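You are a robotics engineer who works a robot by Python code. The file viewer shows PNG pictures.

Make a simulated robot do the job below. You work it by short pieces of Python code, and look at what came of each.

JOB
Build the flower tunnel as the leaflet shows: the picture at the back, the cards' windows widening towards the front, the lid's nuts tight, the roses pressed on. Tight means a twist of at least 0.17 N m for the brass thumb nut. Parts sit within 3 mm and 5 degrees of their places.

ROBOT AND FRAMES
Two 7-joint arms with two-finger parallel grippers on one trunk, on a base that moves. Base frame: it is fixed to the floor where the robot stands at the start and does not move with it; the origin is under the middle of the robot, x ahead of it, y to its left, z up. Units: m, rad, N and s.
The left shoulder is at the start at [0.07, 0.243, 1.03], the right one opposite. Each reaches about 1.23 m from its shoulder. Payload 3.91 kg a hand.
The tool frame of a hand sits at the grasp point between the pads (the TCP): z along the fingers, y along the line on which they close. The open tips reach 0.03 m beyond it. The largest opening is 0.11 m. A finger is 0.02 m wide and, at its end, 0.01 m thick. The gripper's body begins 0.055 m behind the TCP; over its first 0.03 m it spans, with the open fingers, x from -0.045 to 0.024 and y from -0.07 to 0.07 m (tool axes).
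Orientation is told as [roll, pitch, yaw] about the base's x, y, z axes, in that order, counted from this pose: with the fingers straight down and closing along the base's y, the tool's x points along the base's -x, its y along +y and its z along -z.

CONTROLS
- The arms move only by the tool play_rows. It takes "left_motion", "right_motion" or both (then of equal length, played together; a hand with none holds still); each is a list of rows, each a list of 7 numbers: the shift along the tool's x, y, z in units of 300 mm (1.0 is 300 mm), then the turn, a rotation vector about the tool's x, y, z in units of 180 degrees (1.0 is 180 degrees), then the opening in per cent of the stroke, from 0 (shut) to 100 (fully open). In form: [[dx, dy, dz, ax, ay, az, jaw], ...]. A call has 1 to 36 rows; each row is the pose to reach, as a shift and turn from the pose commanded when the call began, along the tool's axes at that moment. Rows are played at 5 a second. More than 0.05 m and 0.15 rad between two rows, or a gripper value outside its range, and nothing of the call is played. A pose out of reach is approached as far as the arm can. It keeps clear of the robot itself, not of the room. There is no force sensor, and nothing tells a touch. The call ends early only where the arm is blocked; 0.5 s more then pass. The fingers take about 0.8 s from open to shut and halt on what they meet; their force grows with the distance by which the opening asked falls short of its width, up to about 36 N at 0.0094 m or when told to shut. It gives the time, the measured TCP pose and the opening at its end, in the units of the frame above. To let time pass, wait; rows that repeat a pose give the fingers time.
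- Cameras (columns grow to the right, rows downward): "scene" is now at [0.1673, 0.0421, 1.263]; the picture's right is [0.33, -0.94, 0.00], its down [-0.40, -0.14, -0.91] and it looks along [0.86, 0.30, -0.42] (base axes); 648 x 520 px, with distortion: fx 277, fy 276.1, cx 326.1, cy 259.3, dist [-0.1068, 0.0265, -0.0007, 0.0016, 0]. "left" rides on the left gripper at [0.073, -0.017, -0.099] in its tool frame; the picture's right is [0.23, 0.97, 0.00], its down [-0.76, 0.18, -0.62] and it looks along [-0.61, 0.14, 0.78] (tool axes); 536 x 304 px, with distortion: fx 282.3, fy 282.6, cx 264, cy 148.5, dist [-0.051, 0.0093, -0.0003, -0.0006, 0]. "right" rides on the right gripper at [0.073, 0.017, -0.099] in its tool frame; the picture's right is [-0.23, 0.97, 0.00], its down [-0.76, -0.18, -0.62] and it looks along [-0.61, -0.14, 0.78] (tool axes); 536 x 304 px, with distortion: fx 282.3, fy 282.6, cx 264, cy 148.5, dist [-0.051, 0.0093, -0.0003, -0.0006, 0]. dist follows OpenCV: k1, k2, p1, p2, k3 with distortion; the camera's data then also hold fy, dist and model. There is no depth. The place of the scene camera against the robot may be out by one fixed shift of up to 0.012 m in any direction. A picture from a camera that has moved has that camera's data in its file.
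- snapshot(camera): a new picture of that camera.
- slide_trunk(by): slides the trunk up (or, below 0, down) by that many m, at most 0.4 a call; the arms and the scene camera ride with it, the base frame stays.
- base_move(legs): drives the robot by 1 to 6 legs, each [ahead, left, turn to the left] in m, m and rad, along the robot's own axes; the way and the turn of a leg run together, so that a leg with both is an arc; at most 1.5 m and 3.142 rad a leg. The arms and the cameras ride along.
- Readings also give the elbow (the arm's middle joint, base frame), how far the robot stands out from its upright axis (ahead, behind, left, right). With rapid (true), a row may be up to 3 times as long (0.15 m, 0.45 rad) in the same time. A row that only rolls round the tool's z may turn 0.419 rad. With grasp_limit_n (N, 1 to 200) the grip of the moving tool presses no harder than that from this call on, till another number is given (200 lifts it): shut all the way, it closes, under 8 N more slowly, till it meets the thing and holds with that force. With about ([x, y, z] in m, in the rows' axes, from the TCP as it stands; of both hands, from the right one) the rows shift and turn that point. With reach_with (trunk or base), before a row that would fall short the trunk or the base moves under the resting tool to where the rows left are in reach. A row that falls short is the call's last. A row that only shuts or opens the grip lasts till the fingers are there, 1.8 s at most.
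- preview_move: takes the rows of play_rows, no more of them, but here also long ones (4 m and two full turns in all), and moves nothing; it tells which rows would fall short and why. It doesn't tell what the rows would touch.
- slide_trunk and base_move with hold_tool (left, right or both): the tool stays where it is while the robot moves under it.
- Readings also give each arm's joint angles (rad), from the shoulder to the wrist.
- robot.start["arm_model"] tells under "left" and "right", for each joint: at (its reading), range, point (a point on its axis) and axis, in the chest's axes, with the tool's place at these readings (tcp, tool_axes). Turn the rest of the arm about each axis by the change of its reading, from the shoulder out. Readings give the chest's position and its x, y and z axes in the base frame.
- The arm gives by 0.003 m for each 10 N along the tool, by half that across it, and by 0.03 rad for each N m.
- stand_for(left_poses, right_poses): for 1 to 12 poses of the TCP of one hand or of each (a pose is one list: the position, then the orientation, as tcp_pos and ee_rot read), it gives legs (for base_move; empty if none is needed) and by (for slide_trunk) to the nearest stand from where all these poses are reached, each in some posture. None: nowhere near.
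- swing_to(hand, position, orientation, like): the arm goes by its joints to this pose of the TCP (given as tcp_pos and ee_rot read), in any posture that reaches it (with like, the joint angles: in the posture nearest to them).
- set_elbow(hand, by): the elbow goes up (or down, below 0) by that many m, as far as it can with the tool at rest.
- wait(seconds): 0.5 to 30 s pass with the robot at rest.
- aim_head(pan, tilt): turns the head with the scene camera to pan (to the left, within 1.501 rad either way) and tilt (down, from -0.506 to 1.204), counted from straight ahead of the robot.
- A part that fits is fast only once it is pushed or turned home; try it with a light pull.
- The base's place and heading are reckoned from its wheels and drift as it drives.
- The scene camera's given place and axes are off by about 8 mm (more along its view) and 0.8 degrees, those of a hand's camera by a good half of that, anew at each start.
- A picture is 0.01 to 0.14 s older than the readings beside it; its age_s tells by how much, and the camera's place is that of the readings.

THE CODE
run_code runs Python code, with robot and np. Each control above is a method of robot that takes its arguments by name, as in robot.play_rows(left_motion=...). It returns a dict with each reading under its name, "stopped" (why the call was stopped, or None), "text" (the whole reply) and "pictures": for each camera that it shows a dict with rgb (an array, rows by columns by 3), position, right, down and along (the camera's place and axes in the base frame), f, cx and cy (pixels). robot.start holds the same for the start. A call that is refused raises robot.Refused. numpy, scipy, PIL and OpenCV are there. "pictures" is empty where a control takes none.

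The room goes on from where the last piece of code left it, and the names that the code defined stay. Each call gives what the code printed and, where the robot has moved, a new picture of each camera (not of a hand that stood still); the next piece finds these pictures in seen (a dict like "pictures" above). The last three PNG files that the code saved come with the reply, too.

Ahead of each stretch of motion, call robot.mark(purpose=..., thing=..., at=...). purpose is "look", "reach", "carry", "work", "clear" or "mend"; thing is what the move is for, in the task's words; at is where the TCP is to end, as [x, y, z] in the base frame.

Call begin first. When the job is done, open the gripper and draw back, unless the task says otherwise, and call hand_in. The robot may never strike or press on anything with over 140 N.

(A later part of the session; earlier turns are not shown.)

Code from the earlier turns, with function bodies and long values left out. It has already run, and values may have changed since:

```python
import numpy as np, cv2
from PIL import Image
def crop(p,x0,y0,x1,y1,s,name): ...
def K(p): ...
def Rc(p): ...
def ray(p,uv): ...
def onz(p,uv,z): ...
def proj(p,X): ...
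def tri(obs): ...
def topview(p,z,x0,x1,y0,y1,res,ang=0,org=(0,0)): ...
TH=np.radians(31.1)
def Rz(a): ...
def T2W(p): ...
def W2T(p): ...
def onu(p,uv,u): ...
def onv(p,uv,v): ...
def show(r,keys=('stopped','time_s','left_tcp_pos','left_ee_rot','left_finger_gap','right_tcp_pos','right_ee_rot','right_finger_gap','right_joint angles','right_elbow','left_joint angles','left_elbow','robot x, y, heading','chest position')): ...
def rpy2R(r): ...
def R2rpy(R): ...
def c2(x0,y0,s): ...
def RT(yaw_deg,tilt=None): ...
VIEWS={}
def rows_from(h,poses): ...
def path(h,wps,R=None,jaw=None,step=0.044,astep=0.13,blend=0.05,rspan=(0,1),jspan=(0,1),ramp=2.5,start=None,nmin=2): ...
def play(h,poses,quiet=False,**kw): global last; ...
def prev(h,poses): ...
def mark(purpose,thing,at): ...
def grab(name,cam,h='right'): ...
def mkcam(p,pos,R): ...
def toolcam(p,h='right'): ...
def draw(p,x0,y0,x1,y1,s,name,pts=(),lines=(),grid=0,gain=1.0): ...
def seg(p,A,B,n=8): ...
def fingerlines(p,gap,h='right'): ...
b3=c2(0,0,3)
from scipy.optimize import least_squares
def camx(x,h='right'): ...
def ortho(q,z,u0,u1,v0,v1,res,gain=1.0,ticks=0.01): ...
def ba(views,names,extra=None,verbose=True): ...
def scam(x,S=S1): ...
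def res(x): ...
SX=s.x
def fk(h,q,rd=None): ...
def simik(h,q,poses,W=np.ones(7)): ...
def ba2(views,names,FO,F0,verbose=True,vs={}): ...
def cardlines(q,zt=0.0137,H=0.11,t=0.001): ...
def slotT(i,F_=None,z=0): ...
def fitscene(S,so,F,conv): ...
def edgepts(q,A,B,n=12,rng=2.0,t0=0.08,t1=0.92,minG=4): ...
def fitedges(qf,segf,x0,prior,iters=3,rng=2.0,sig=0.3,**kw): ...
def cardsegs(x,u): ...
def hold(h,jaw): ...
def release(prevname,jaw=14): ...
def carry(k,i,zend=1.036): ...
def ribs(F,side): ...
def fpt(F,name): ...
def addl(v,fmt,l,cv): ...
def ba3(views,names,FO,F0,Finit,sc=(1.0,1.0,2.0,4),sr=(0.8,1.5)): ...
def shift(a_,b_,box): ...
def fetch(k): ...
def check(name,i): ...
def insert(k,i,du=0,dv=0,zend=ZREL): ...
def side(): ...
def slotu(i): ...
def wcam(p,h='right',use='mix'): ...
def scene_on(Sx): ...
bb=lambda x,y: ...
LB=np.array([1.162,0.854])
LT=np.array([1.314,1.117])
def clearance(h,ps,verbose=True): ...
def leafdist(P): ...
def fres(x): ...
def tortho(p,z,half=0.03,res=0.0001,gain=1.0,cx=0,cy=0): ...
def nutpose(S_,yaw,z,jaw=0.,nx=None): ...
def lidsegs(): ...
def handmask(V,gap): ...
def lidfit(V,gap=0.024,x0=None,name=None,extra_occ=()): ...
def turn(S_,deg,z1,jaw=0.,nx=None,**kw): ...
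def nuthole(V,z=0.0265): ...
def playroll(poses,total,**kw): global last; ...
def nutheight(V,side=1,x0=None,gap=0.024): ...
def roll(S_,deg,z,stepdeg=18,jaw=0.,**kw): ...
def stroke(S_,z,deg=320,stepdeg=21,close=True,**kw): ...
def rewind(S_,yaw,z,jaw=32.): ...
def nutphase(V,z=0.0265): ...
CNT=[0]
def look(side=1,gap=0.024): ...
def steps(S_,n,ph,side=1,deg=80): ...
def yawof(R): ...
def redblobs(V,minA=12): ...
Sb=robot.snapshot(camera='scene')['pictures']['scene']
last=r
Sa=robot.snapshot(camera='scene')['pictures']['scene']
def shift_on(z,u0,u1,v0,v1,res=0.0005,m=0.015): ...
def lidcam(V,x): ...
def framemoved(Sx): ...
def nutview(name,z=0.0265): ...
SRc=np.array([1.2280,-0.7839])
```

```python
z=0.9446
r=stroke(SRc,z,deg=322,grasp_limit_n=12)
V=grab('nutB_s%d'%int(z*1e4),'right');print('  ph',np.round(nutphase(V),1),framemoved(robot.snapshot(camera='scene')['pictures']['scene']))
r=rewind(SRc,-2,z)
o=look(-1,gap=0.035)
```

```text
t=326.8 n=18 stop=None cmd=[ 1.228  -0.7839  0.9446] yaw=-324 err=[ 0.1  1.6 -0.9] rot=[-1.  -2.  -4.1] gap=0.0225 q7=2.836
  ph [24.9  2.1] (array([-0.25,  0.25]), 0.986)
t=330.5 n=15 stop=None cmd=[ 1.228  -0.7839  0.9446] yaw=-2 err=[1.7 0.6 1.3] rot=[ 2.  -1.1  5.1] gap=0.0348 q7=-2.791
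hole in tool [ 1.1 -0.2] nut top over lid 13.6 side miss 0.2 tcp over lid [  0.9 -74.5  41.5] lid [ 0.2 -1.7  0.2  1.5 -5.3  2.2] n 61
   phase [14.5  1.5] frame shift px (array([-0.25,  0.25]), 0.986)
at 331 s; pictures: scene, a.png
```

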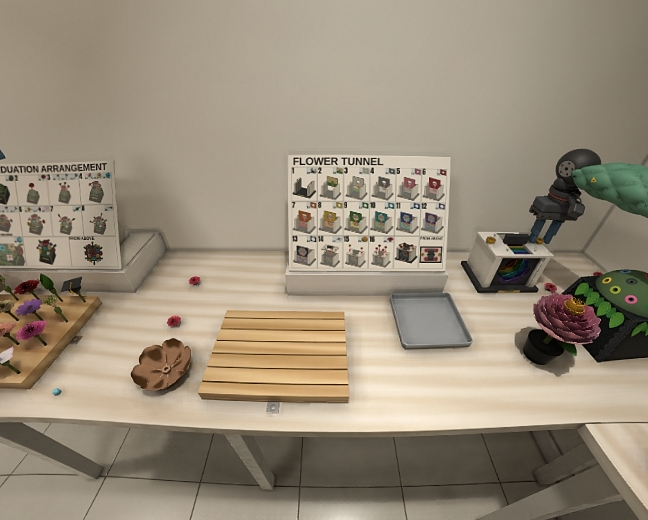

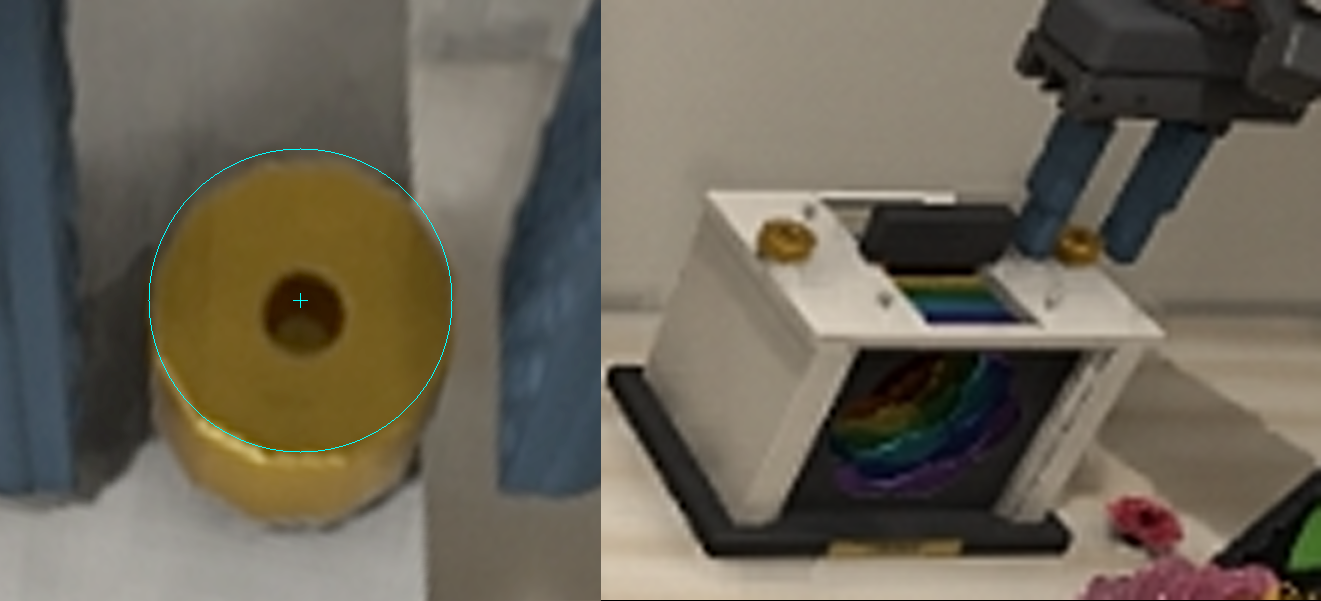

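```python
z=0.9438
r=stroke(SRc,z,deg=170,grasp_limit_n=12)
o=look(-1,gap=0.023);ph=o['ph']
for i in range(2):
    r=stroke(SRc,z,deg=40,stepdeg=20,close=False)
    o=look(-1,gap=0.023);d=(o['ph']-ph+15)%30-15;ph=o['ph'];print('   slip',d)
    if abs(d)>4 or np.abs(o['fm'][0]).max()>1.1: break
```

```text
t=334.3 n=11 stop=None cmd=[ 1.228  -0.7839  0.9438] yaw=-172 err=[0.8 0.9 0.8] rot=[0.8 1.1 3.2] gap=0.0226 q7=0.176
hole in tool [0.4 0.1] nut top over lid 13.4 side miss 0.0 tcp over lid [  0.2 -74.6  39.9] lid [ 0.5 -1.5  0.8 -3.3  5.3 -1.4] n 91
   phase [7.7 1.3] frame shift px (array([-0.25,  0.  ]), 0.994)
t=335.9 n=2 stop=None cmd=[ 1.228  -0.7839  0.9438] yaw=-212 err=[0.9 0.6 1. ] rot=[1.9 1.2 2.1] gap=0.024 q7=0.874
hole in tool [0.5 0.4] nut top over lid 13.8 side miss 0.8 tcp over lid [  0.4 -75.2  40.8] lid [ 0.4 -1.  -0.   6.   2.6 -2.7] n 77
   phase [24.3  0.7] frame shift px (array([0.25, 0.  ]), 0.987)
   slip -13.377180934416309
at 336 s; pictures: scene, right, a.png
```

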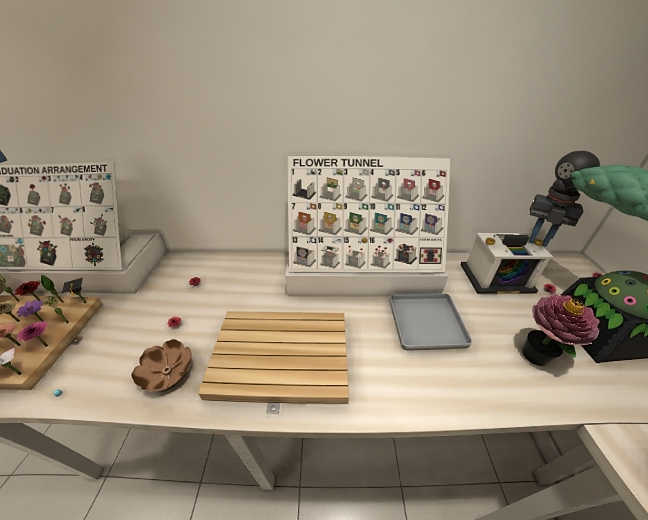

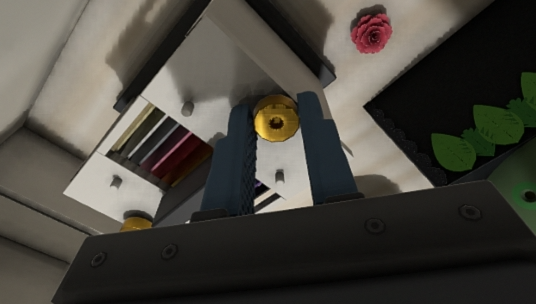

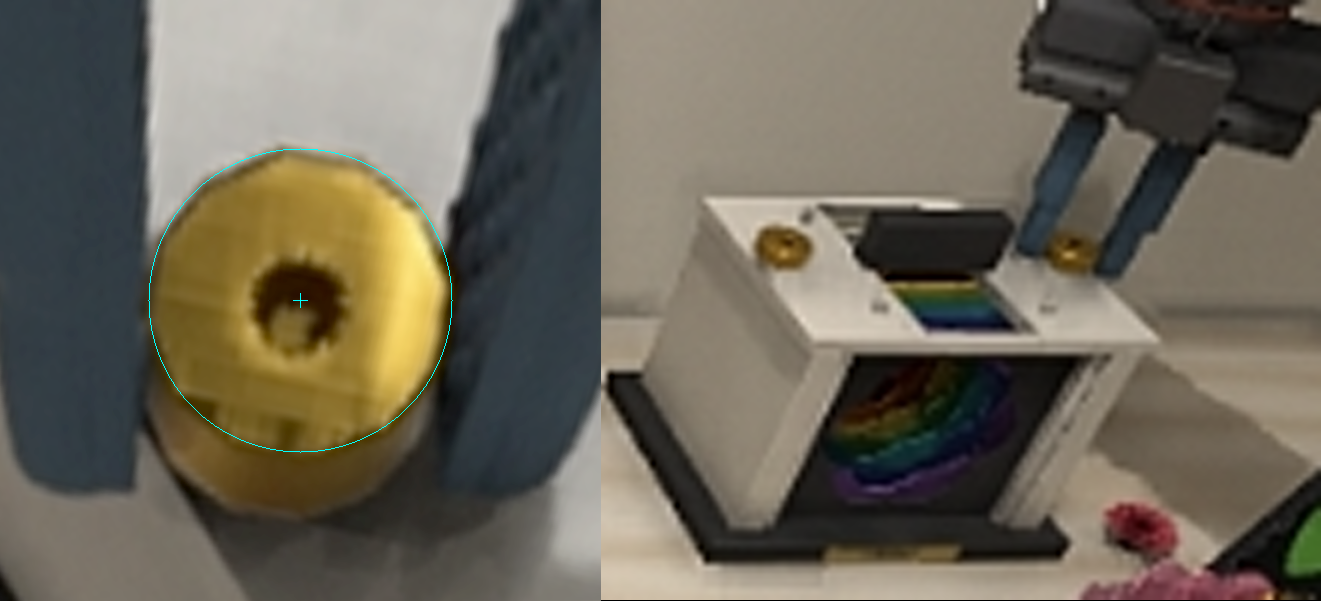

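```python
for i in range(4):
    r=stroke(SRc,z,deg=12,stepdeg=12,close=False,grasp_limit_n=32)
    o=look(-1,gap=0.023);d=(o['ph']-ph+15)%30-15;ph=o['ph'];print('   slip',round(d,1))
    if r['dr'][2]>0.016 or np.abs(o['fm'][0]).max()>0.8: break
```

```text
t=336.6 n=1 stop=None cmd=[ 1.228  -0.7839  0.9438] yaw=-224 err=[0.2 0.6 1.1] rot=[1.4 1.4 6.6] gap=0.0236 q7=1.082
hole in tool [1.1 0.2] nut top over lid 14.6 side miss 0.9 tcp over lid [ -0.4 -74.8  41. ] lid [ 0.8 -1.4 -0.1 10.7  6.2 -3.3] n 72
   phase [10.   1.5] frame shift px (array([0.25, 0.  ]), 0.986)
   slip -14.4
t=337.3 n=1 stop=None cmd=[ 1.228  -0.7839  0.9438] yaw=-236 err=[0.3 0.8 0.9] rot=[2.5 1.7 3. ] gap=0.023 q7=1.293
hole in tool [1.3 0.1] nut top over lid 12.8 side miss 0.0 tcp over lid [ -0.1 -73.9  39.9] lid [ 0.6 -2.2  0.8 -0.1 -0.3 -7. ] n 61
   phase [29.8  2.8] frame shift px (array([0.25, 0.  ]), 0.986)
   slip -10.2
t=338.5 n=1 stop=None cmd=[ 1.228  -0.7839  0.9438] yaw=-248 err=[0.4 0.8 0.7] rot=[4.3 2.8 6.4] gap=0.0224 q7=1.499
hole in tool [1.3 0.7] nut top over lid 12.3 side miss 0.4 tcp over lid [  0.3 -73.7  39.6] lid [ 0.2 -2.4  1.  -1.8  0.  -5.7] n 37
   phase [22.3  2.3] frame shift px (array([-0.25,  0.25]), 0.988)
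   slip -7.6
t=339.1 n=1 stop=None cmd=[ 1.228  -0.7839  0.9438] yaw=-260 err=[0.7 0.5 0.7] rot=[ 3.6  2.7 13.9] gap=0.0225 q7=1.7
hole in tool [0.6 0.4] nut top over lid 13.1 side miss 0.3 tcp over lid [  0.5 -74.3  40.1] lid [ 0.2 -1.9  0.6 -0.3  0.1 -5.9] n 26
   phase [21.4  1.4] frame shift px (array([-0.25,  0.25]), 0.988)
   slip -0.9
at 339 s; pictures: scene, right, a.png
```

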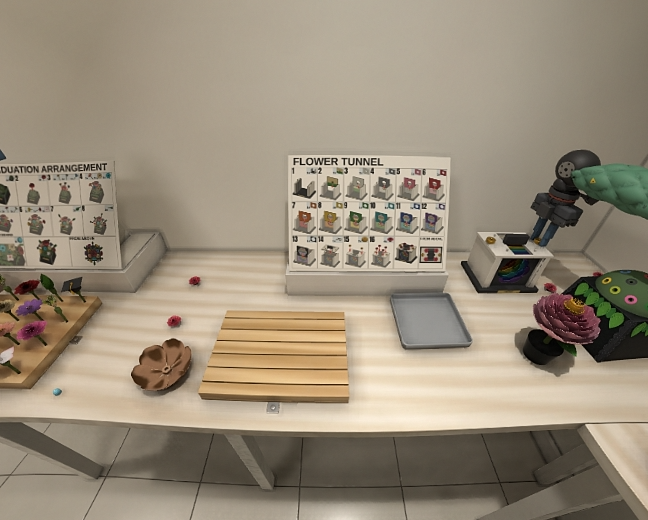

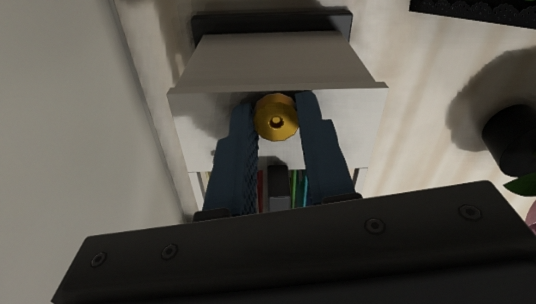

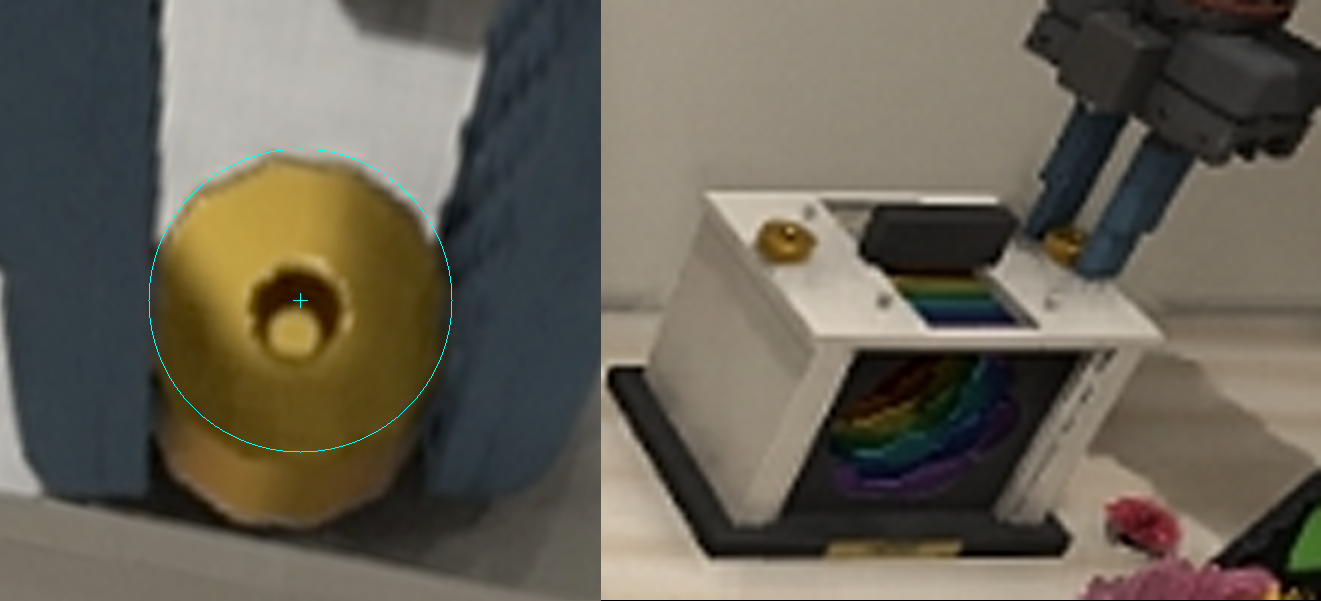

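```python
r=stroke(SRc,z,deg=10,stepdeg=10,close=False)
o=look(-1,gap=0.023);d=(o['ph']-ph+15)%30-15;ph=o['ph'];print('   slip',round(d,1))
```

```text
t=339.7 n=1 stop=None cmd=[ 1.228  -0.7839  0.9438] yaw=-270 err=[ 1.7 -0.   1.4] rot=[-1.   4.  15.4] gap=0.0234 q7=1.873
hole in tool [0.2 0.2] nut top over lid 12.8 side miss 0.0 tcp over lid [  0.6 -74.6  39.7] lid [ 0.5 -1.9  1.3 -0.1  0.  -6.5] n 29
   phase [7.1 1.8] frame shift px (array([-0.25,  0.25]), 0.988)
   slip -14.3
at 340 s; pictures: scene, right, a.png
```

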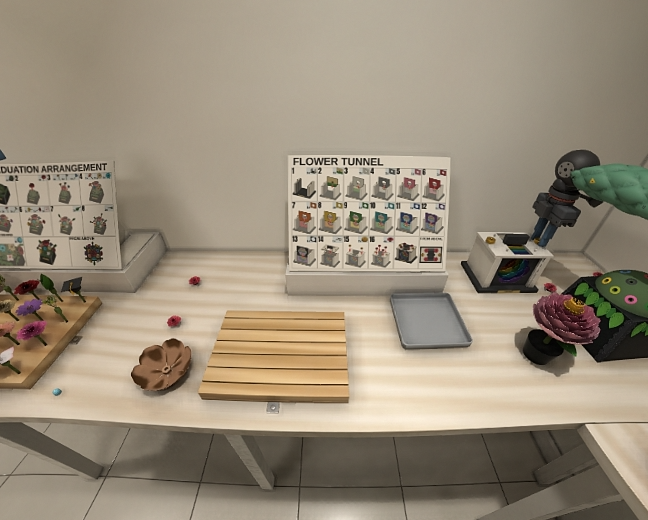

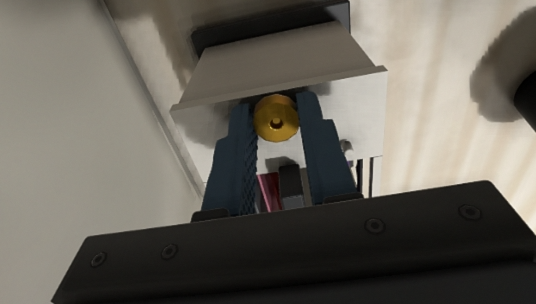

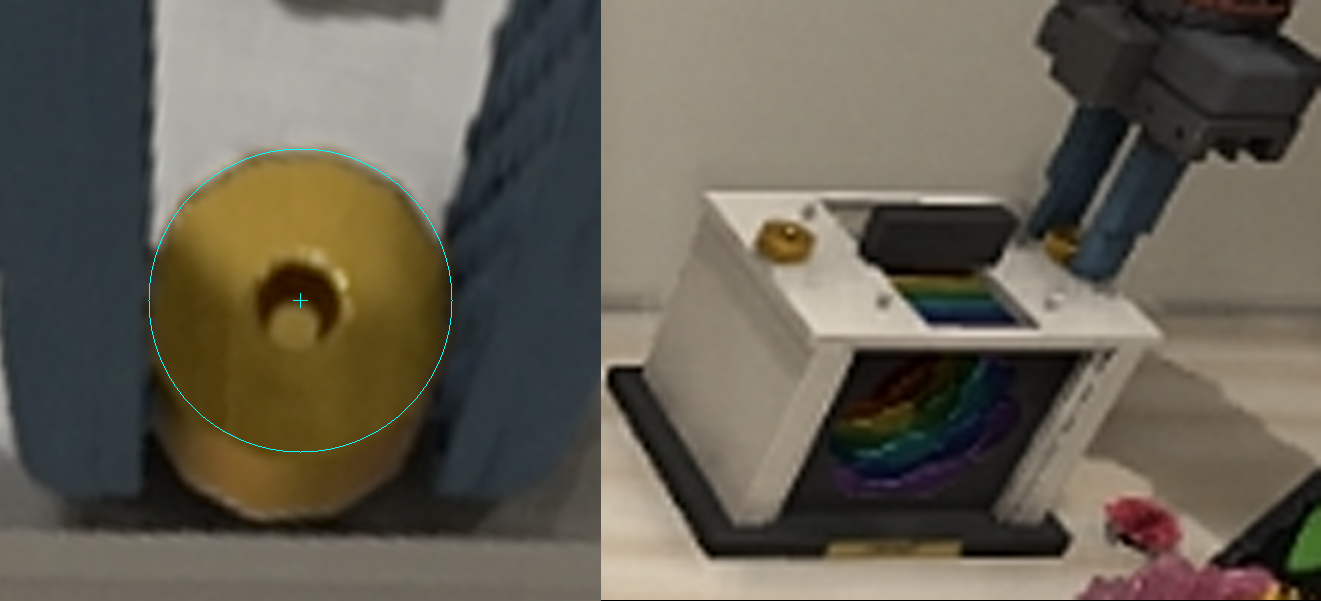

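```python
ks=[k for k in VIEWS if k.startswith('nutB') and k not in('nutB1','nutB2','nutB3')]+['nut_%d'%i for i in range(10,CNT[0]+1)]
tiles={'C':[],'D':[]}
for k in ks:
    V=VIEWS[k];q=wcam(V)
    for nm,P in (('C',(1.164,-0.855)),('D',(1.221,-1.056))):
        X=T2W([*P,0.786]);Xc=(X-q['position'])@Rc(q)
        if Xc[2]<0.05 or np.hypot(*Xc[:2])>1.3*Xc[2]: continue
        p=proj(q,X)[0]
        if 15<p[0]<521 and 8<p[1]<200:
            B=ortho(q,0.786,P[0]-0.03,P[0]+0.03,P[1]-0.03,P[1]+0.03,0.0002,gain=1.3,ticks=0);n=B.shape[0]//2
            cv2.drawMarker(B,(n,n),(0,255,255),cv2.MARKER_CROSS,14,1);cv2.putText(B,k+' %d'%yawof(V['cmd'][1]),(3,14),0,0.5,(0,255,255),1)
            tiles[nm].append(B);print(nm,k,p.round(0),W2T(q['position']).round(3))
def sheet(T,nc=5):
    T=list(T)
    while len(T)%nc: T.append(np.zeros_like(T[0]))
    return np.vstack([np.hstack(T[i:i+nc]) for i in range(0,len(T),nc)])
Image.fromarray(sheet(tiles['C'])).save('a.png');Image.fromarray(sheet(tiles['D'])).save('b.png')
```

```text
D nutB4 [47. 85.] [ 1.146 -0.768  1.083]
D nutB5 [ 27. 101.] [ 1.145 -0.767  1.047]
C nut_11 [332. 109.] [ 1.311 -0.77   1.046]
D nut_13 [ 26. 102.] [ 1.146 -0.768  1.045]
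D nut_14 [ 24. 103.] [ 1.146 -0.767  1.044]
D nut_15 [ 23. 103.] [ 1.146 -0.768  1.043]
D nut_16 [ 22. 102.] [ 1.147 -0.768  1.043]
C nut_17 [346.  99.] [ 1.312 -0.785  1.042]
C nut_18 [379.  37.] [ 1.292 -0.839  1.042]
C nut_19 [381.  13.] [ 1.279 -0.85   1.042]
at 340 s; pictures: a.png, b.png
```

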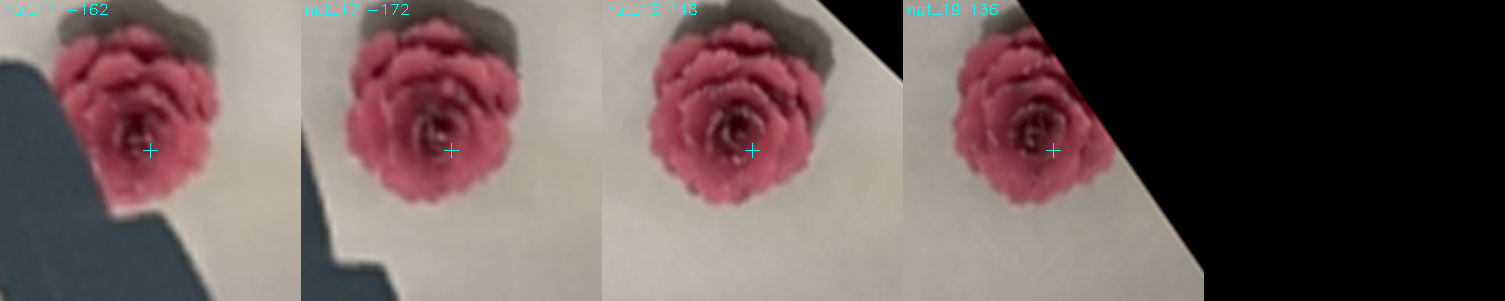

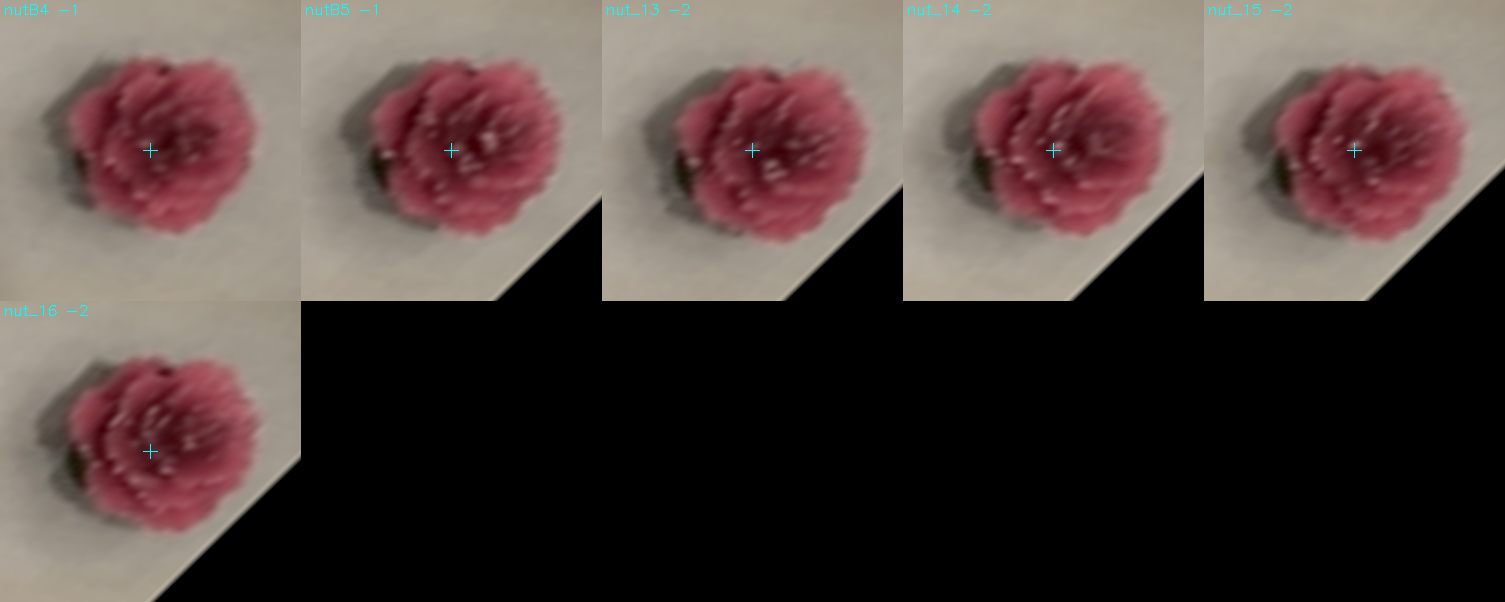

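```python
def leafortho(q,v0,v1,s0,s1,res=0.0003,gain=1.0):
    d=(LT-LB)/np.linalg.norm(LT-LB);ss=np.arange(s1,s0,-res);vs=np.arange(v1,v0,-res);Vv,Ss=np.meshgrid(vs,ss)
    W=np.stack([LB[0]+Ss*d[0],Vv,LB[1]+Ss*d[1]],-1).reshape(-1,3)@Rz(TH).T
    Xc=(W-q['position'])@Rc(q);x=Xc[:,0]/Xc[:,2];y=Xc[:,1]/Xc[:,2];r2=x*x+y*y
    k1,k2,p1,p2,k3=q['dist'];f=1+k1*r2+k2*r2*r2
    mx=(x*f+2*p1*x*y+p2*(r2+2*x*x))*q['f']+q['cx'];my=(y*f+p1*(r2+2*y*y)+2*p2*x*y)*q['fy']+q['cy']
    mx[(Xc[:,2]<0.01)|(r2>3.5)]=-10
    return cv2.remap(q['rgb'],mx.reshape(Ss.shape).astype(np.float32),my.reshape(Ss.shape).astype(np.float32),cv2.INTER_CUBIC)
d=(LT-LB)/np.linalg.norm(LT-LB)
best=[]
Pq=T2W([LB[0]+0.05*d[0],-0.32,LB[1]+0.05*d[1]])
for k,V in VIEWS.items():
    if 'cmd' not in V or V['rgb'].shape[1]!=536: continue
    q=wcam(V);Xc=(Pq-q['position'])@Rc(q)
    if Xc[2]>0.05 and np.hypot(*Xc[:2])<1.3*Xc[2]:
        p=proj(q,Pq)[0]
        if 0<p[0]<536 and 0<p[1]<230: best.append((np.linalg.norm(Xc),k,p.round(0)))
best.sort(key=lambda t:t[0]);print(best[:8])
ims=[leafortho(wcam(VIEWS[k]),-0.505,-0.2,0.0,0.11,0.0002) for _,k,_ in best[:2]]
Vs=dict(r['pictures']['right']) if 'pictures' in r and 'right' in r['pictures'] else None
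ims.append(leafortho(wcam(VIEWS['preshift']),-0.505,-0.2,0.0,0.11,0.0002))
Image.fromarray(np.vstack(ims)).save('a.png')
```

```text
[]
at 340 s; pictures: a.png
```

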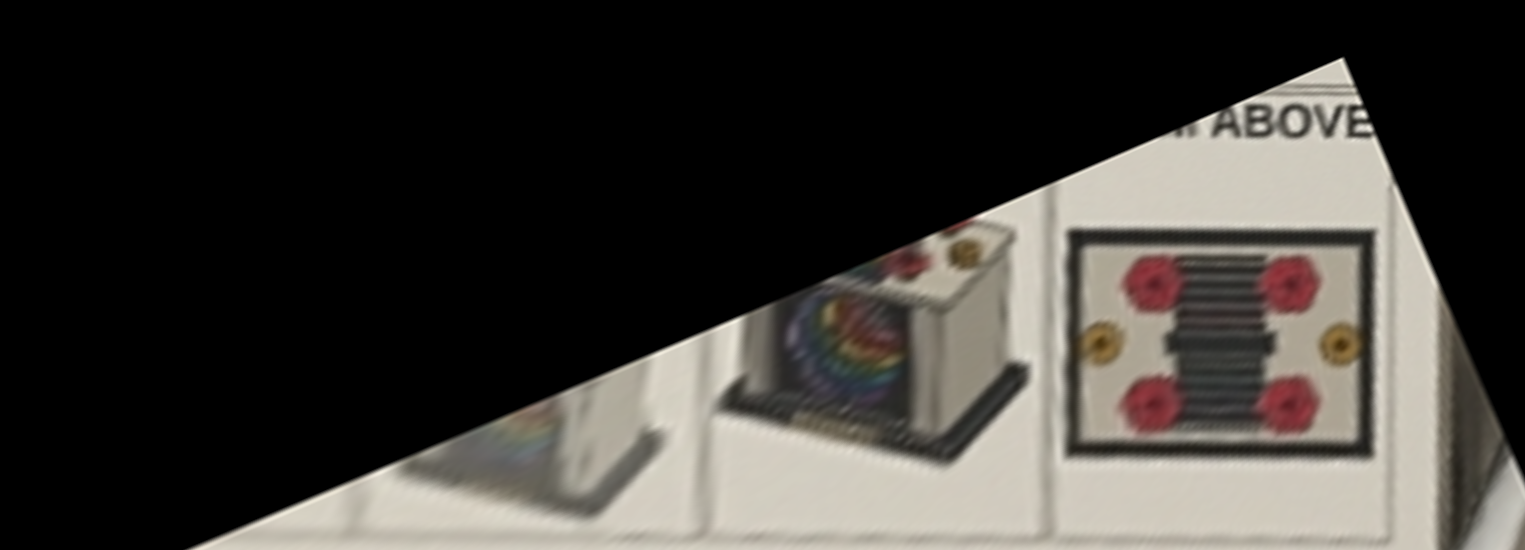

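```python
ims=[draw(VIEWS[k],236,0,536,240,3,None,gain=2.0) for k in ('nut_17','nut_18')]
ims2=[draw(VIEWS['hov0'],60,20,360,260,3,None,gain=1.6),draw(Sa,528,250,648,346,7.5,None,gain=1.8)]
Image.fromarray(np.vstack([np.hstack(ims),np.hstack(ims2)])).save('a.png')
```

```text
at 340 s; pictures: a.png
```

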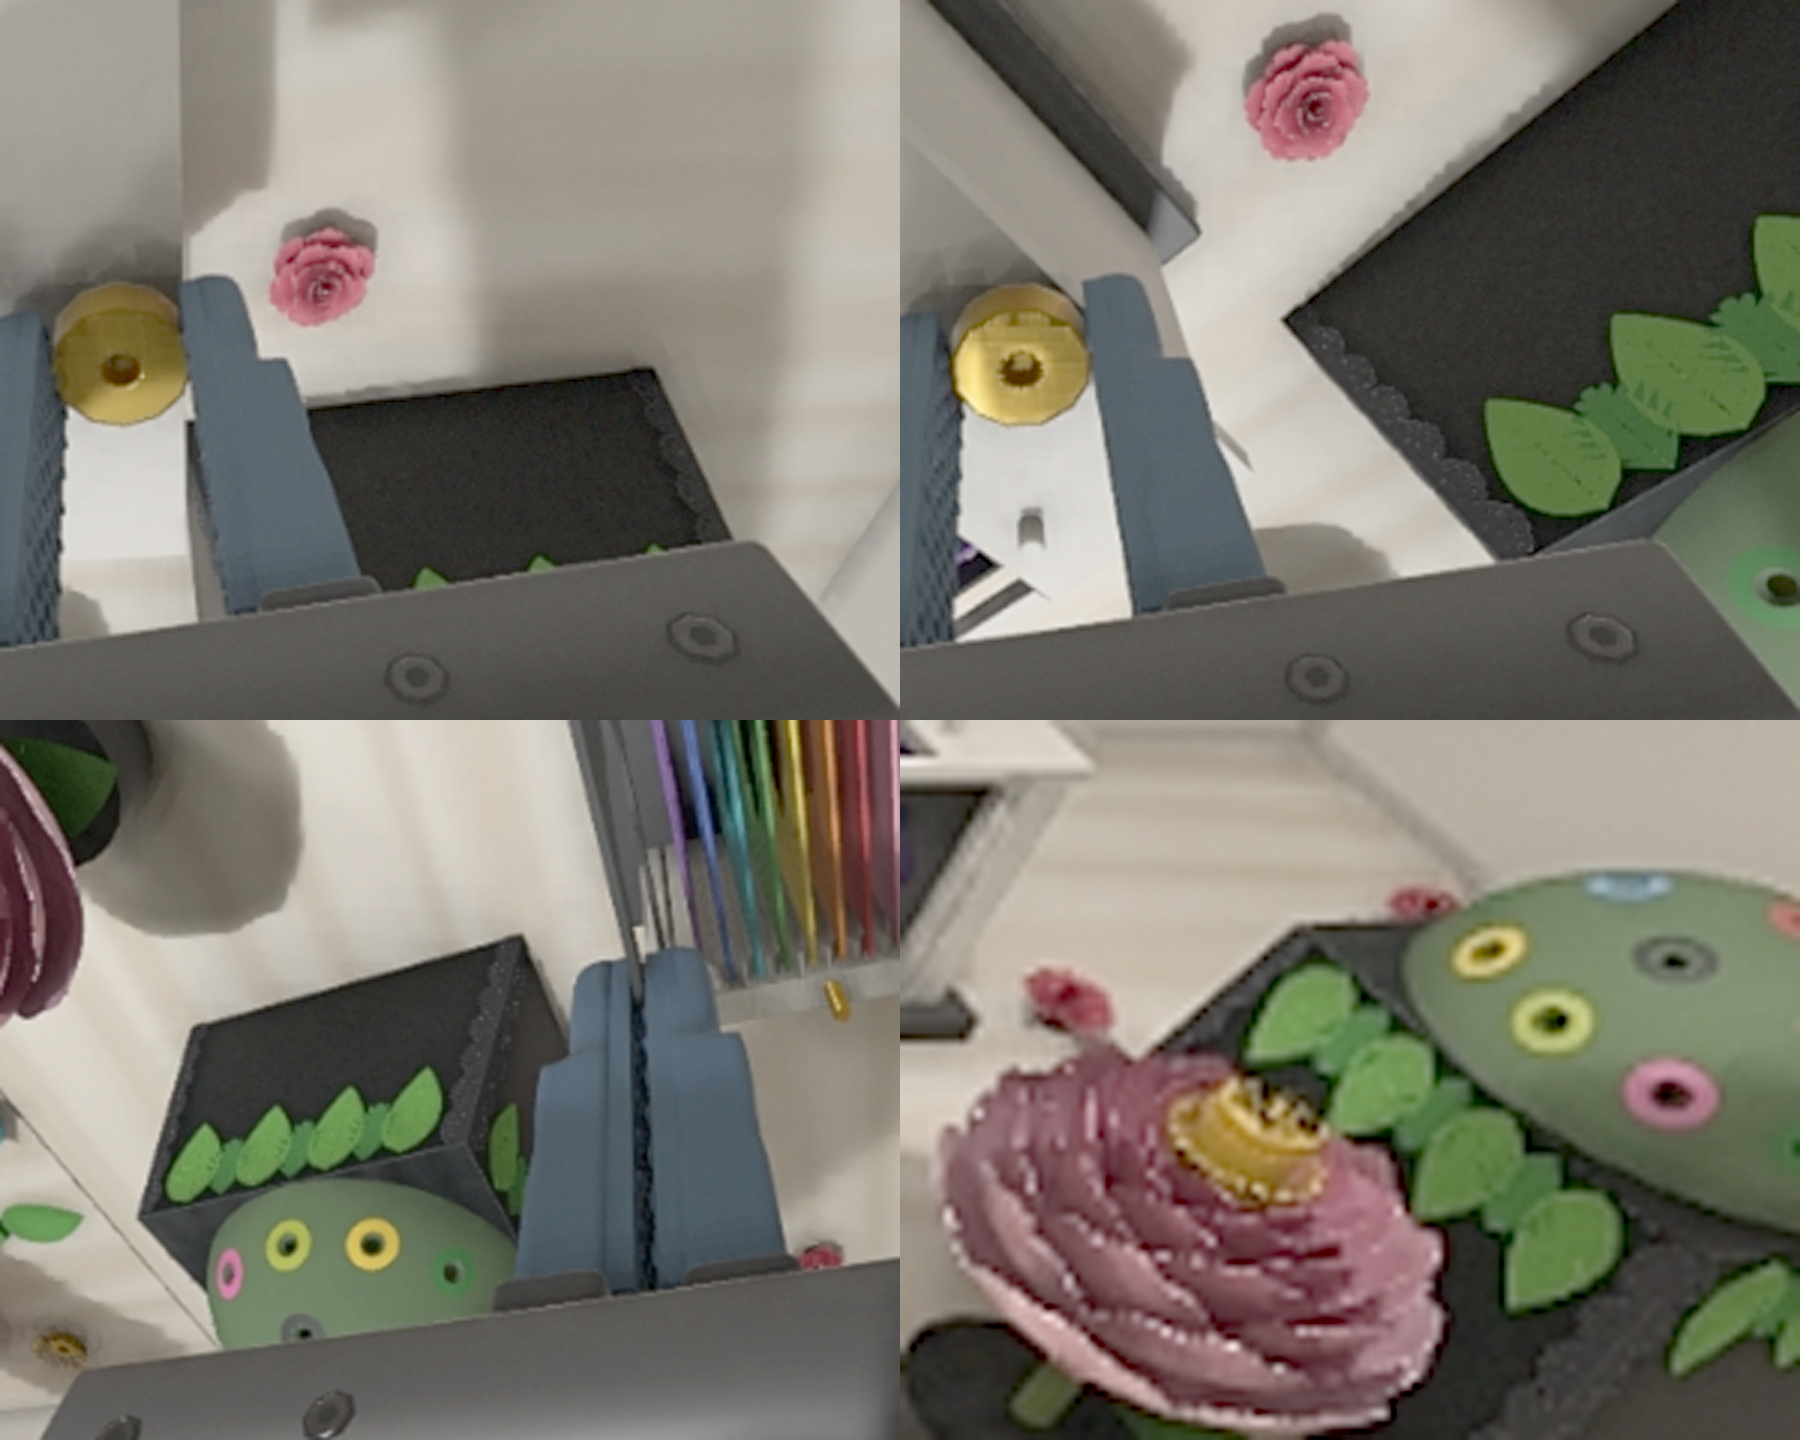

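```python
def shifted(q,d): return mkcam(q,q['position']+T2W(d),Rc(q))
DR=np.array([0.0,-0.0017,0.0])
q17,q18=wcam(VIEWS['nut_17']),wcam(VIEWS['nut_18']);qh=shifted(wcam(VIEWS['hov0']),DR);qs=scam(SX,Sa)
a=c2(236,0,3);b=lambda x,y:c2(236,0,3)(x-900,y);h_=lambda x,y:c2(60,20,3)(x,y-720);s_=lambda x,y:c2(528,250,7.5)(x-900,y-720)
P=lambda X:W2T(X).round(4)
print('box back-left bottom',P(onz(q18,b(1283,320),0.774)),P(onz(qh,h_(522,935),0.774)))
print('box back-right bottom',P(onz(q17,a(654,367),0.774)))
print('box front-left bottom',P(onz(qh,h_(193,1027),0.774)))
X,e=tri([(q18,b(1510,563)),(qh,h_(465,1150)),(qs,s_(1306,926))]);print('back-left top',P(X),np.round(e,4))
X,e=tri([(qh,h_(138,1217)),(qs,s_(1680,1250))]);print('front-left top',P(X),np.round(e,4))
X,e=tri([(qh,h_(302,1333)),(qs,s_(1673,961))]);print('dome grey hole',P(X),np.round(e,4))
X,e=tri([(qh,h_(372,1245)),(qs,s_(1490,951))]);print('dome yellow hole',P(X),np.round(e,4))
print('frame base corner',P(onz(q18,b(1199,232),0.774)),P(onz(q18,b(1199,232),0.782)))
print('wall corner',P(onz(qs,s_(1310,733),0.774)),P(onz(qs,s_(1480,868),0.774)))
q4=wcam(VIEWS['nutB4'])
print('wall corner hand cam',P(onz(q4,b3(252,525),0.774)),P(onz(q4,b3(5,245),0.774)),P(onz(q4,b3(640,445),0.774)))
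q5=wcam(VIEWS['nut_16'])
Image.fromarray(np.hstack([ortho(q4,0.774,1.15,1.40,-1.16,-1.0,0.0004,gain=1.3),ortho(q5,0.774,1.15,1.40,-1.16,-1.0,0.0004,gain=1.3),ortho(qs,0.774,1.15,1.40,-1.16,-1.0,0.0004,gain=1.3)])).save('a.png')
# rose C bud
X,e=tri([(q17,a(324,289)),(q18,b(1316,108)),(qs,s_(1070,995))]);print('C bud',P(X),np.round(e,4))
```

```text
box back-left bottom [ 1.1046 -0.8037  0.774 ] [ 1.1047 -0.8024  0.774 ]
box back-right bottom [ 1.1181 -0.9866  0.774 ]
box front-left bottom [ 0.9222 -0.8141  0.774 ]
back-left top [ 1.0855 -0.8255  0.8967] [0.0034 0.0007 0.0036]
front-left top [ 0.9398 -0.8318  0.899 ] [0.0019 0.0019]
dome grey hole [ 1.013  -0.8647  0.9443] [0.0021 0.0021]
dome yellow hole [ 1.0442 -0.8469  0.9208] [0.0019 0.0019]
frame base corner [ 1.1542 -0.802   0.774 ] [ 1.1583 -0.8031  0.782 ]
wall corner [ 1.3672 -1.1294  0.774 ] [ 1.2616 -1.1333  0.774 ]
wall corner hand cam [ 1.3681 -1.1216  0.774 ] [ 1.2039 -1.1204  0.774 ] [ 1.3688 -0.9039  0.774 ]
C bud [ 1.1679 -0.8529  0.7869] [0.0007 0.001  0.0017]
at 340 s; pictures: a.png
```

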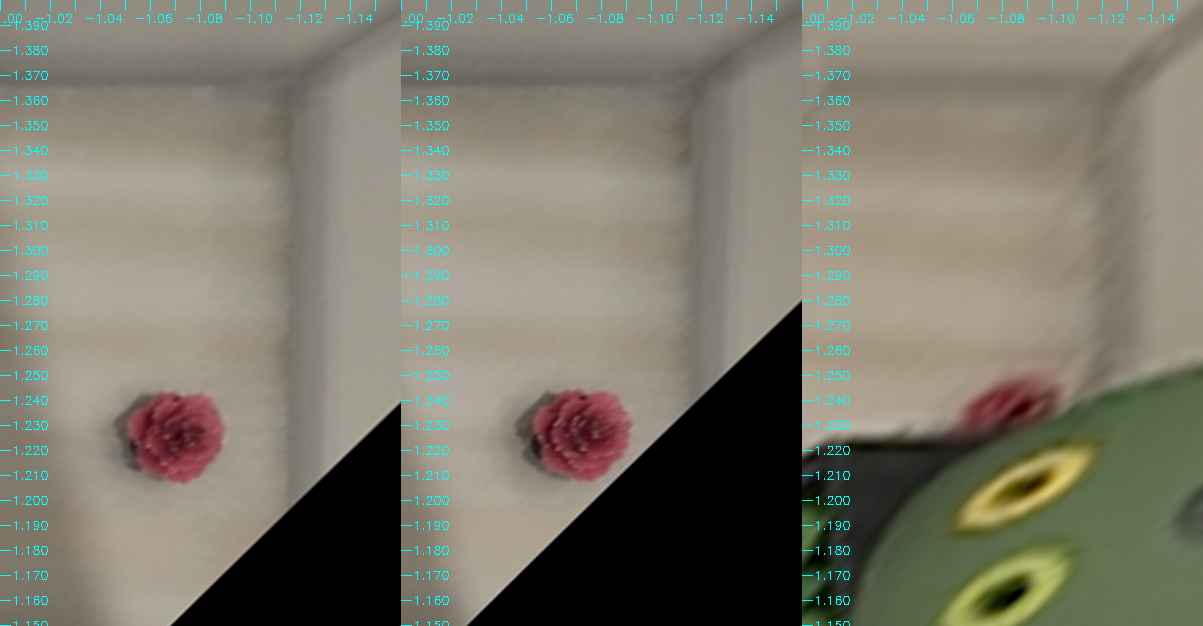

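```python
tc=toolcam(VIEWS['nut_16'])
for uv in ((85,237),(490,181),(536,250),(52,300)):
    o,d=ray(tc,uv);print(uv,'on x=.024',((o+d*(0.024-o[0])/d[0])*1e3).round(1),'on z=-.055',((o+d*(-0.055-o[2])/d[2])*1e3).round(1))
def toolplane(Sx,V,x=None,y=None,half=0.1,res=0.0004,z0=-0.22,z1=0.05):
    q=scam(SX,Sx);t,R=V['cmd'];zs=np.arange(z0,z1,res);ws=np.arange(-half,half,res);Ww,Zz=np.meshgrid(ws,zs)
    Pp=np.stack([np.full_like(Zz,x),Ww,Zz] if x is not None else [Ww,np.full_like(Zz,y),Zz],-1).reshape(-1,3)@R.T+t
    uv=proj(q,Pp).astype(np.float32);im=cv2.remap(q['rgb'],uv[:,0].reshape(Zz.shape),uv[:,1].reshape(Zz.shape),cv2.INTER_CUBIC)
    im=np.ascontiguousarray((255*(im/255.)**(1/1.5)).astype(np.uint8))
    for w in np.arange(-0.1,0.101,0.025):
        c=int((w+half)/res);cv2.line(im,(c,0),(c,im.shape[0]),(0,255,255) if abs(w)<1e-6 else (0,160,160),1)
    for z in (0,-0.055,-0.085,-0.15):
        c=int((z-z0)/res);cv2.line(im,(0,c),(im.shape[1],c),(0,160,160),1)
    return im
L=[]
for k in VIEWS:
    if 'scene' in VIEWS[k]: L.append((k,round(yawof(VIEWS[k]['cmd'][1]))))
print(L)
```

```text
(85, 237) on x=.024 [ 24.  -55.4 -50.2] on z=-.055 [ 30.  -48.4 -55. ]
(490, 181) on x=.024 [ 24.   55.6 -50.8] on z=-.055 [ 29.3  51.7 -55. ]
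(536, 250) on x=.024 [ 24.   53.7 -69. ] on z=-.055 [ -5.   73.8 -55. ]
(52, 300) on x=.024 [ 24.  -54.9 -68.6] on z=-.055 [ -3.7 -87.1 -55. ]
[('hov10', -90), ('hov9', -90), ('hov8', -90), ('hov8b', -90), ('hov7', -90), ('hov6', -90), ('hov5', -90), ('hov4', -90), ('hov3', -90), ('hov2', -90), ('hov1', -90), ('hov0', -90), ('nutA5', 22), ('nutA6', 22), ('nutA7', -68), ('nutA8', 172), ('nutA9', 64), ('nutA10', 22), ('nutA11', 22), ('nutA12', 22), ('nutA13', -138), ('nutA14', 62), ('nutA15', 22), ('nutA16', 62), ('nutA17', 22), ('nutA18', 62), ('nutA19', 22), ('nut_1', 22), ('nut_2', -58), ('nut_3', -138), ('nut_4', 142), ('nut_5', 130), ('nut_6', 118), ('nut_7', 104), ('nut_8', 89), ('nut_9', 81), ('nut_10', 73), ('nut_11', -162), ('nut_12', 36), ('nut_13', -2), ('nut_14', -2), ('nut_15', -2), ('nut_16', -2), ('nut_17', -172), ('nut_18', 148), ('nut_19', 136), ('nut_20', 124), ('nut_21', 112), ('nut_22', 100), ('nut_23', 90)]
at 340 s; pictures: none, as the robot has not moved
```

```python
def big(k,x0,y0,x1,y1,s=6):
    V=VIEWS[k];q=scam(SX,V['scene']);t,R=V['cmd']
    ln=[]
    for z in (-0.051,-0.085):
        ln.append(proj(q,np.array([[-.045,-.056,z],[-.045,.056,z],[.024,.056,z],[.024,-.056,z],[-.045,-.056,z]])@R.T+t))
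    for z in (-0.12,-0.16):
        an=np.linspace(0,2*np.pi,25);ln.append(proj(q,np.c_[0.045*np.cos(an),0.045*np.sin(an),np.full(25,z)]@R.T+t))
    return draw(V['scene'],x0,y0,x1,y1,s,None,lines=ln,gain=1.5)
row1=[big(k,420,140,520,260) for k in ('nutA15','nut_4','nut_8')]
row2=[big(k,515,140,615,260) for k in ('nut_16','nut_17','nut_23')]
Image.fromarray(np.vstack([np.hstack(row1),np.hstack(row2)])).save('a.png')
```

```text
at 340 s; pictures: a.png
```

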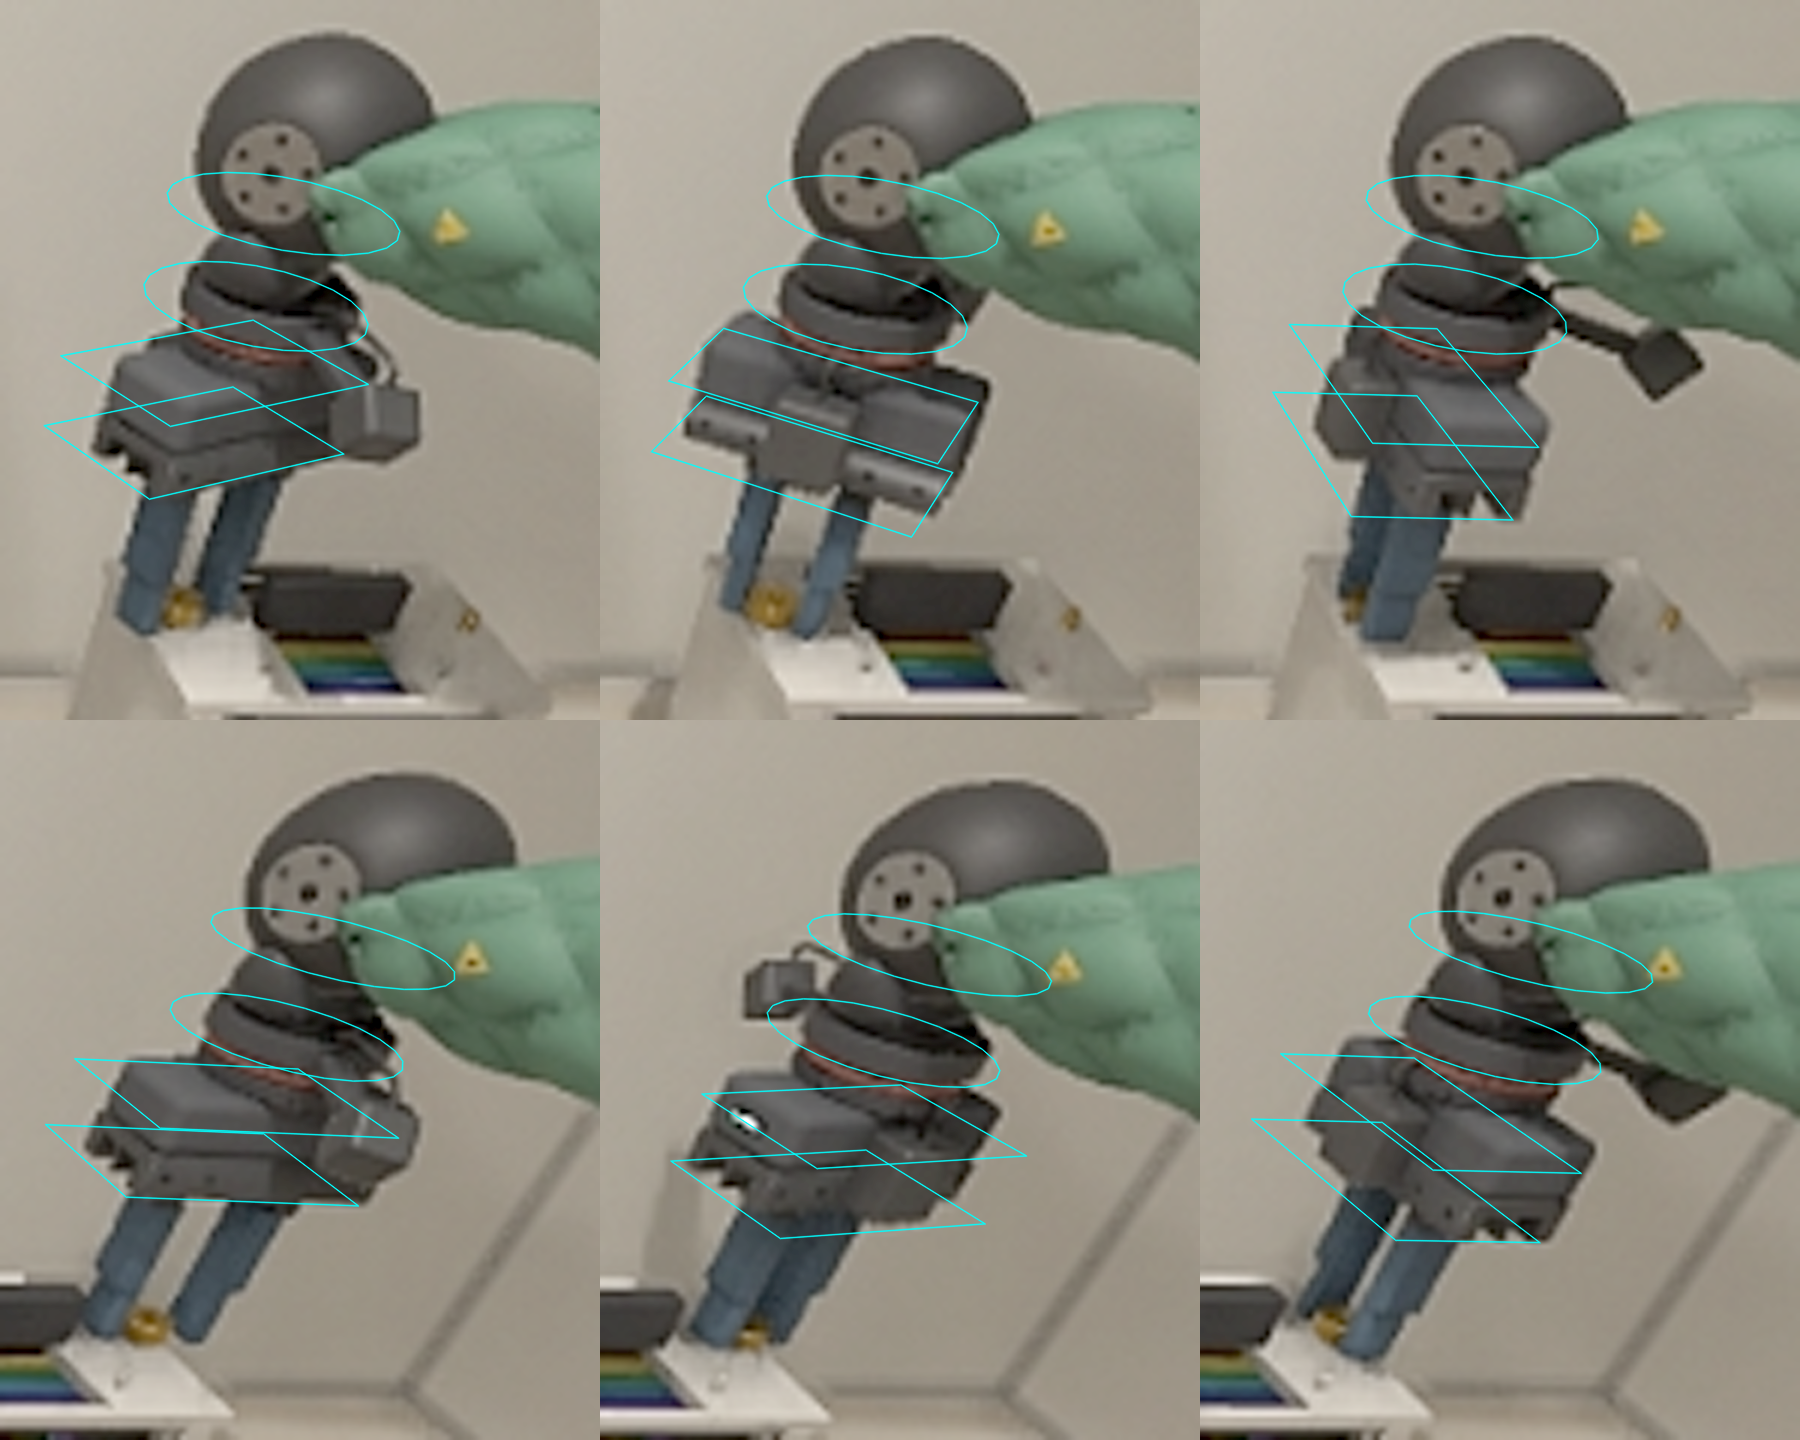

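```python
qb_=shifted(scam(SX,Sb),DR)
Image.fromarray(np.hstack([draw(Sb,520,255,648,365,6,None,gain=1.5),draw(Sa,520,255,648,365,6,None,gain=1.5)])).save('b.png')
# silhouette rays of the dome
sil=[(qs,s_(x,y)) for x,y in ((1620,868),(1530,875),(1470,895),(1425,930),(1720,874),(1790,890))]+[(qh,h_(x,y)) for x,y in ((207,1280),(215,1330),(240,1205))]
def res(x):
    c=T2W([x[0],x[1],x[2]]);S_=np.array([1,1,x[3]/x[4]]);o=[]
    for q_,uv in sil:
        p,d=ray(q_,uv);p=(p-c)*S_;d=d*S_;d/=np.linalg.norm(d);o.append(np.linalg.norm(np.cross(p,d))-x[3])
    for Pt in ([1.013,-0.8647,0.9443],[1.0442,-0.8469,0.9208]): o.append(np.linalg.norm((T2W(Pt)-c)*S_)-x[3])
    return np.r_[np.array(o)*1e3,(x[0]-1.018)*300,(x[1]+0.903)*300,(x[2]-0.895)*200]
s=least_squares(res,[1.018,-0.903,0.895,0.07,0.06]);print(s.x,s.fun.round(1));DOME=s.x
def armclear(ps,q0=None):
    sim=simik('right',last['right_joint angles'] if q0 is None else q0,ps);out=[]
    for q_,e_ in sim:
        t,R,Pj,A=fk('right',q_);Pj=Pj@Rz(TH);fa=np.linspace(Pj[3],Pj[5],30);rad=np.interp(np.linspace(0,1,30),[0,0.1,0.2,0.55,0.8,0.92,1],[0.085,0.08,0.06,0.056,0.046,0.035,0.048])
        ua=np.linspace(Pj[1],Pj[3],15)
        c=np.array([DOME[0],DOME[1],DOME[2]+DOME[4]-DOME[3]])
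        dd=(np.linalg.norm(fa-c,axis=1)-rad-DOME[3]).min()
        dp=(np.hypot(np.maximum(np.hypot(fa[:,0]-0.95,fa[:,1]+0.69)-0.07,0),np.maximum(fa[:,2]-0.953,0))-rad).min()
        out.append((dd,dp,(fa[:,1]-rad).min()+1.117,*e_,*Pj[5]))
    return np.array(out)
ps=path('right',[(1.228,-0.7839,0.965),(1.168,-0.853,0.965),(1.168,-0.853,0.815)],R=RT(-270),jaw=44)
print(armclear(ps)[[0,-3,-1]].round(3))
```

```text
[ 1.0166 -0.9065  0.8906  0.0743  0.0655] [-1.1  0.4  0.8 -0.7  0.1  0.9  1.  -1.   0.2 -0.3 -0.2 -0.4 -1.  -0.9]
[[ 0.129  0.144  0.125  0.742 -0.907  1.122  1.227 -0.785  1.142]
 [ 0.054  0.114  0.097  0.678 -0.935  1.102  1.168 -0.853  1.038]
 [ 0.029  0.099  0.099  0.682 -0.933  1.094  1.168 -0.853  1.005]]
at 340 s; pictures: b.png
```

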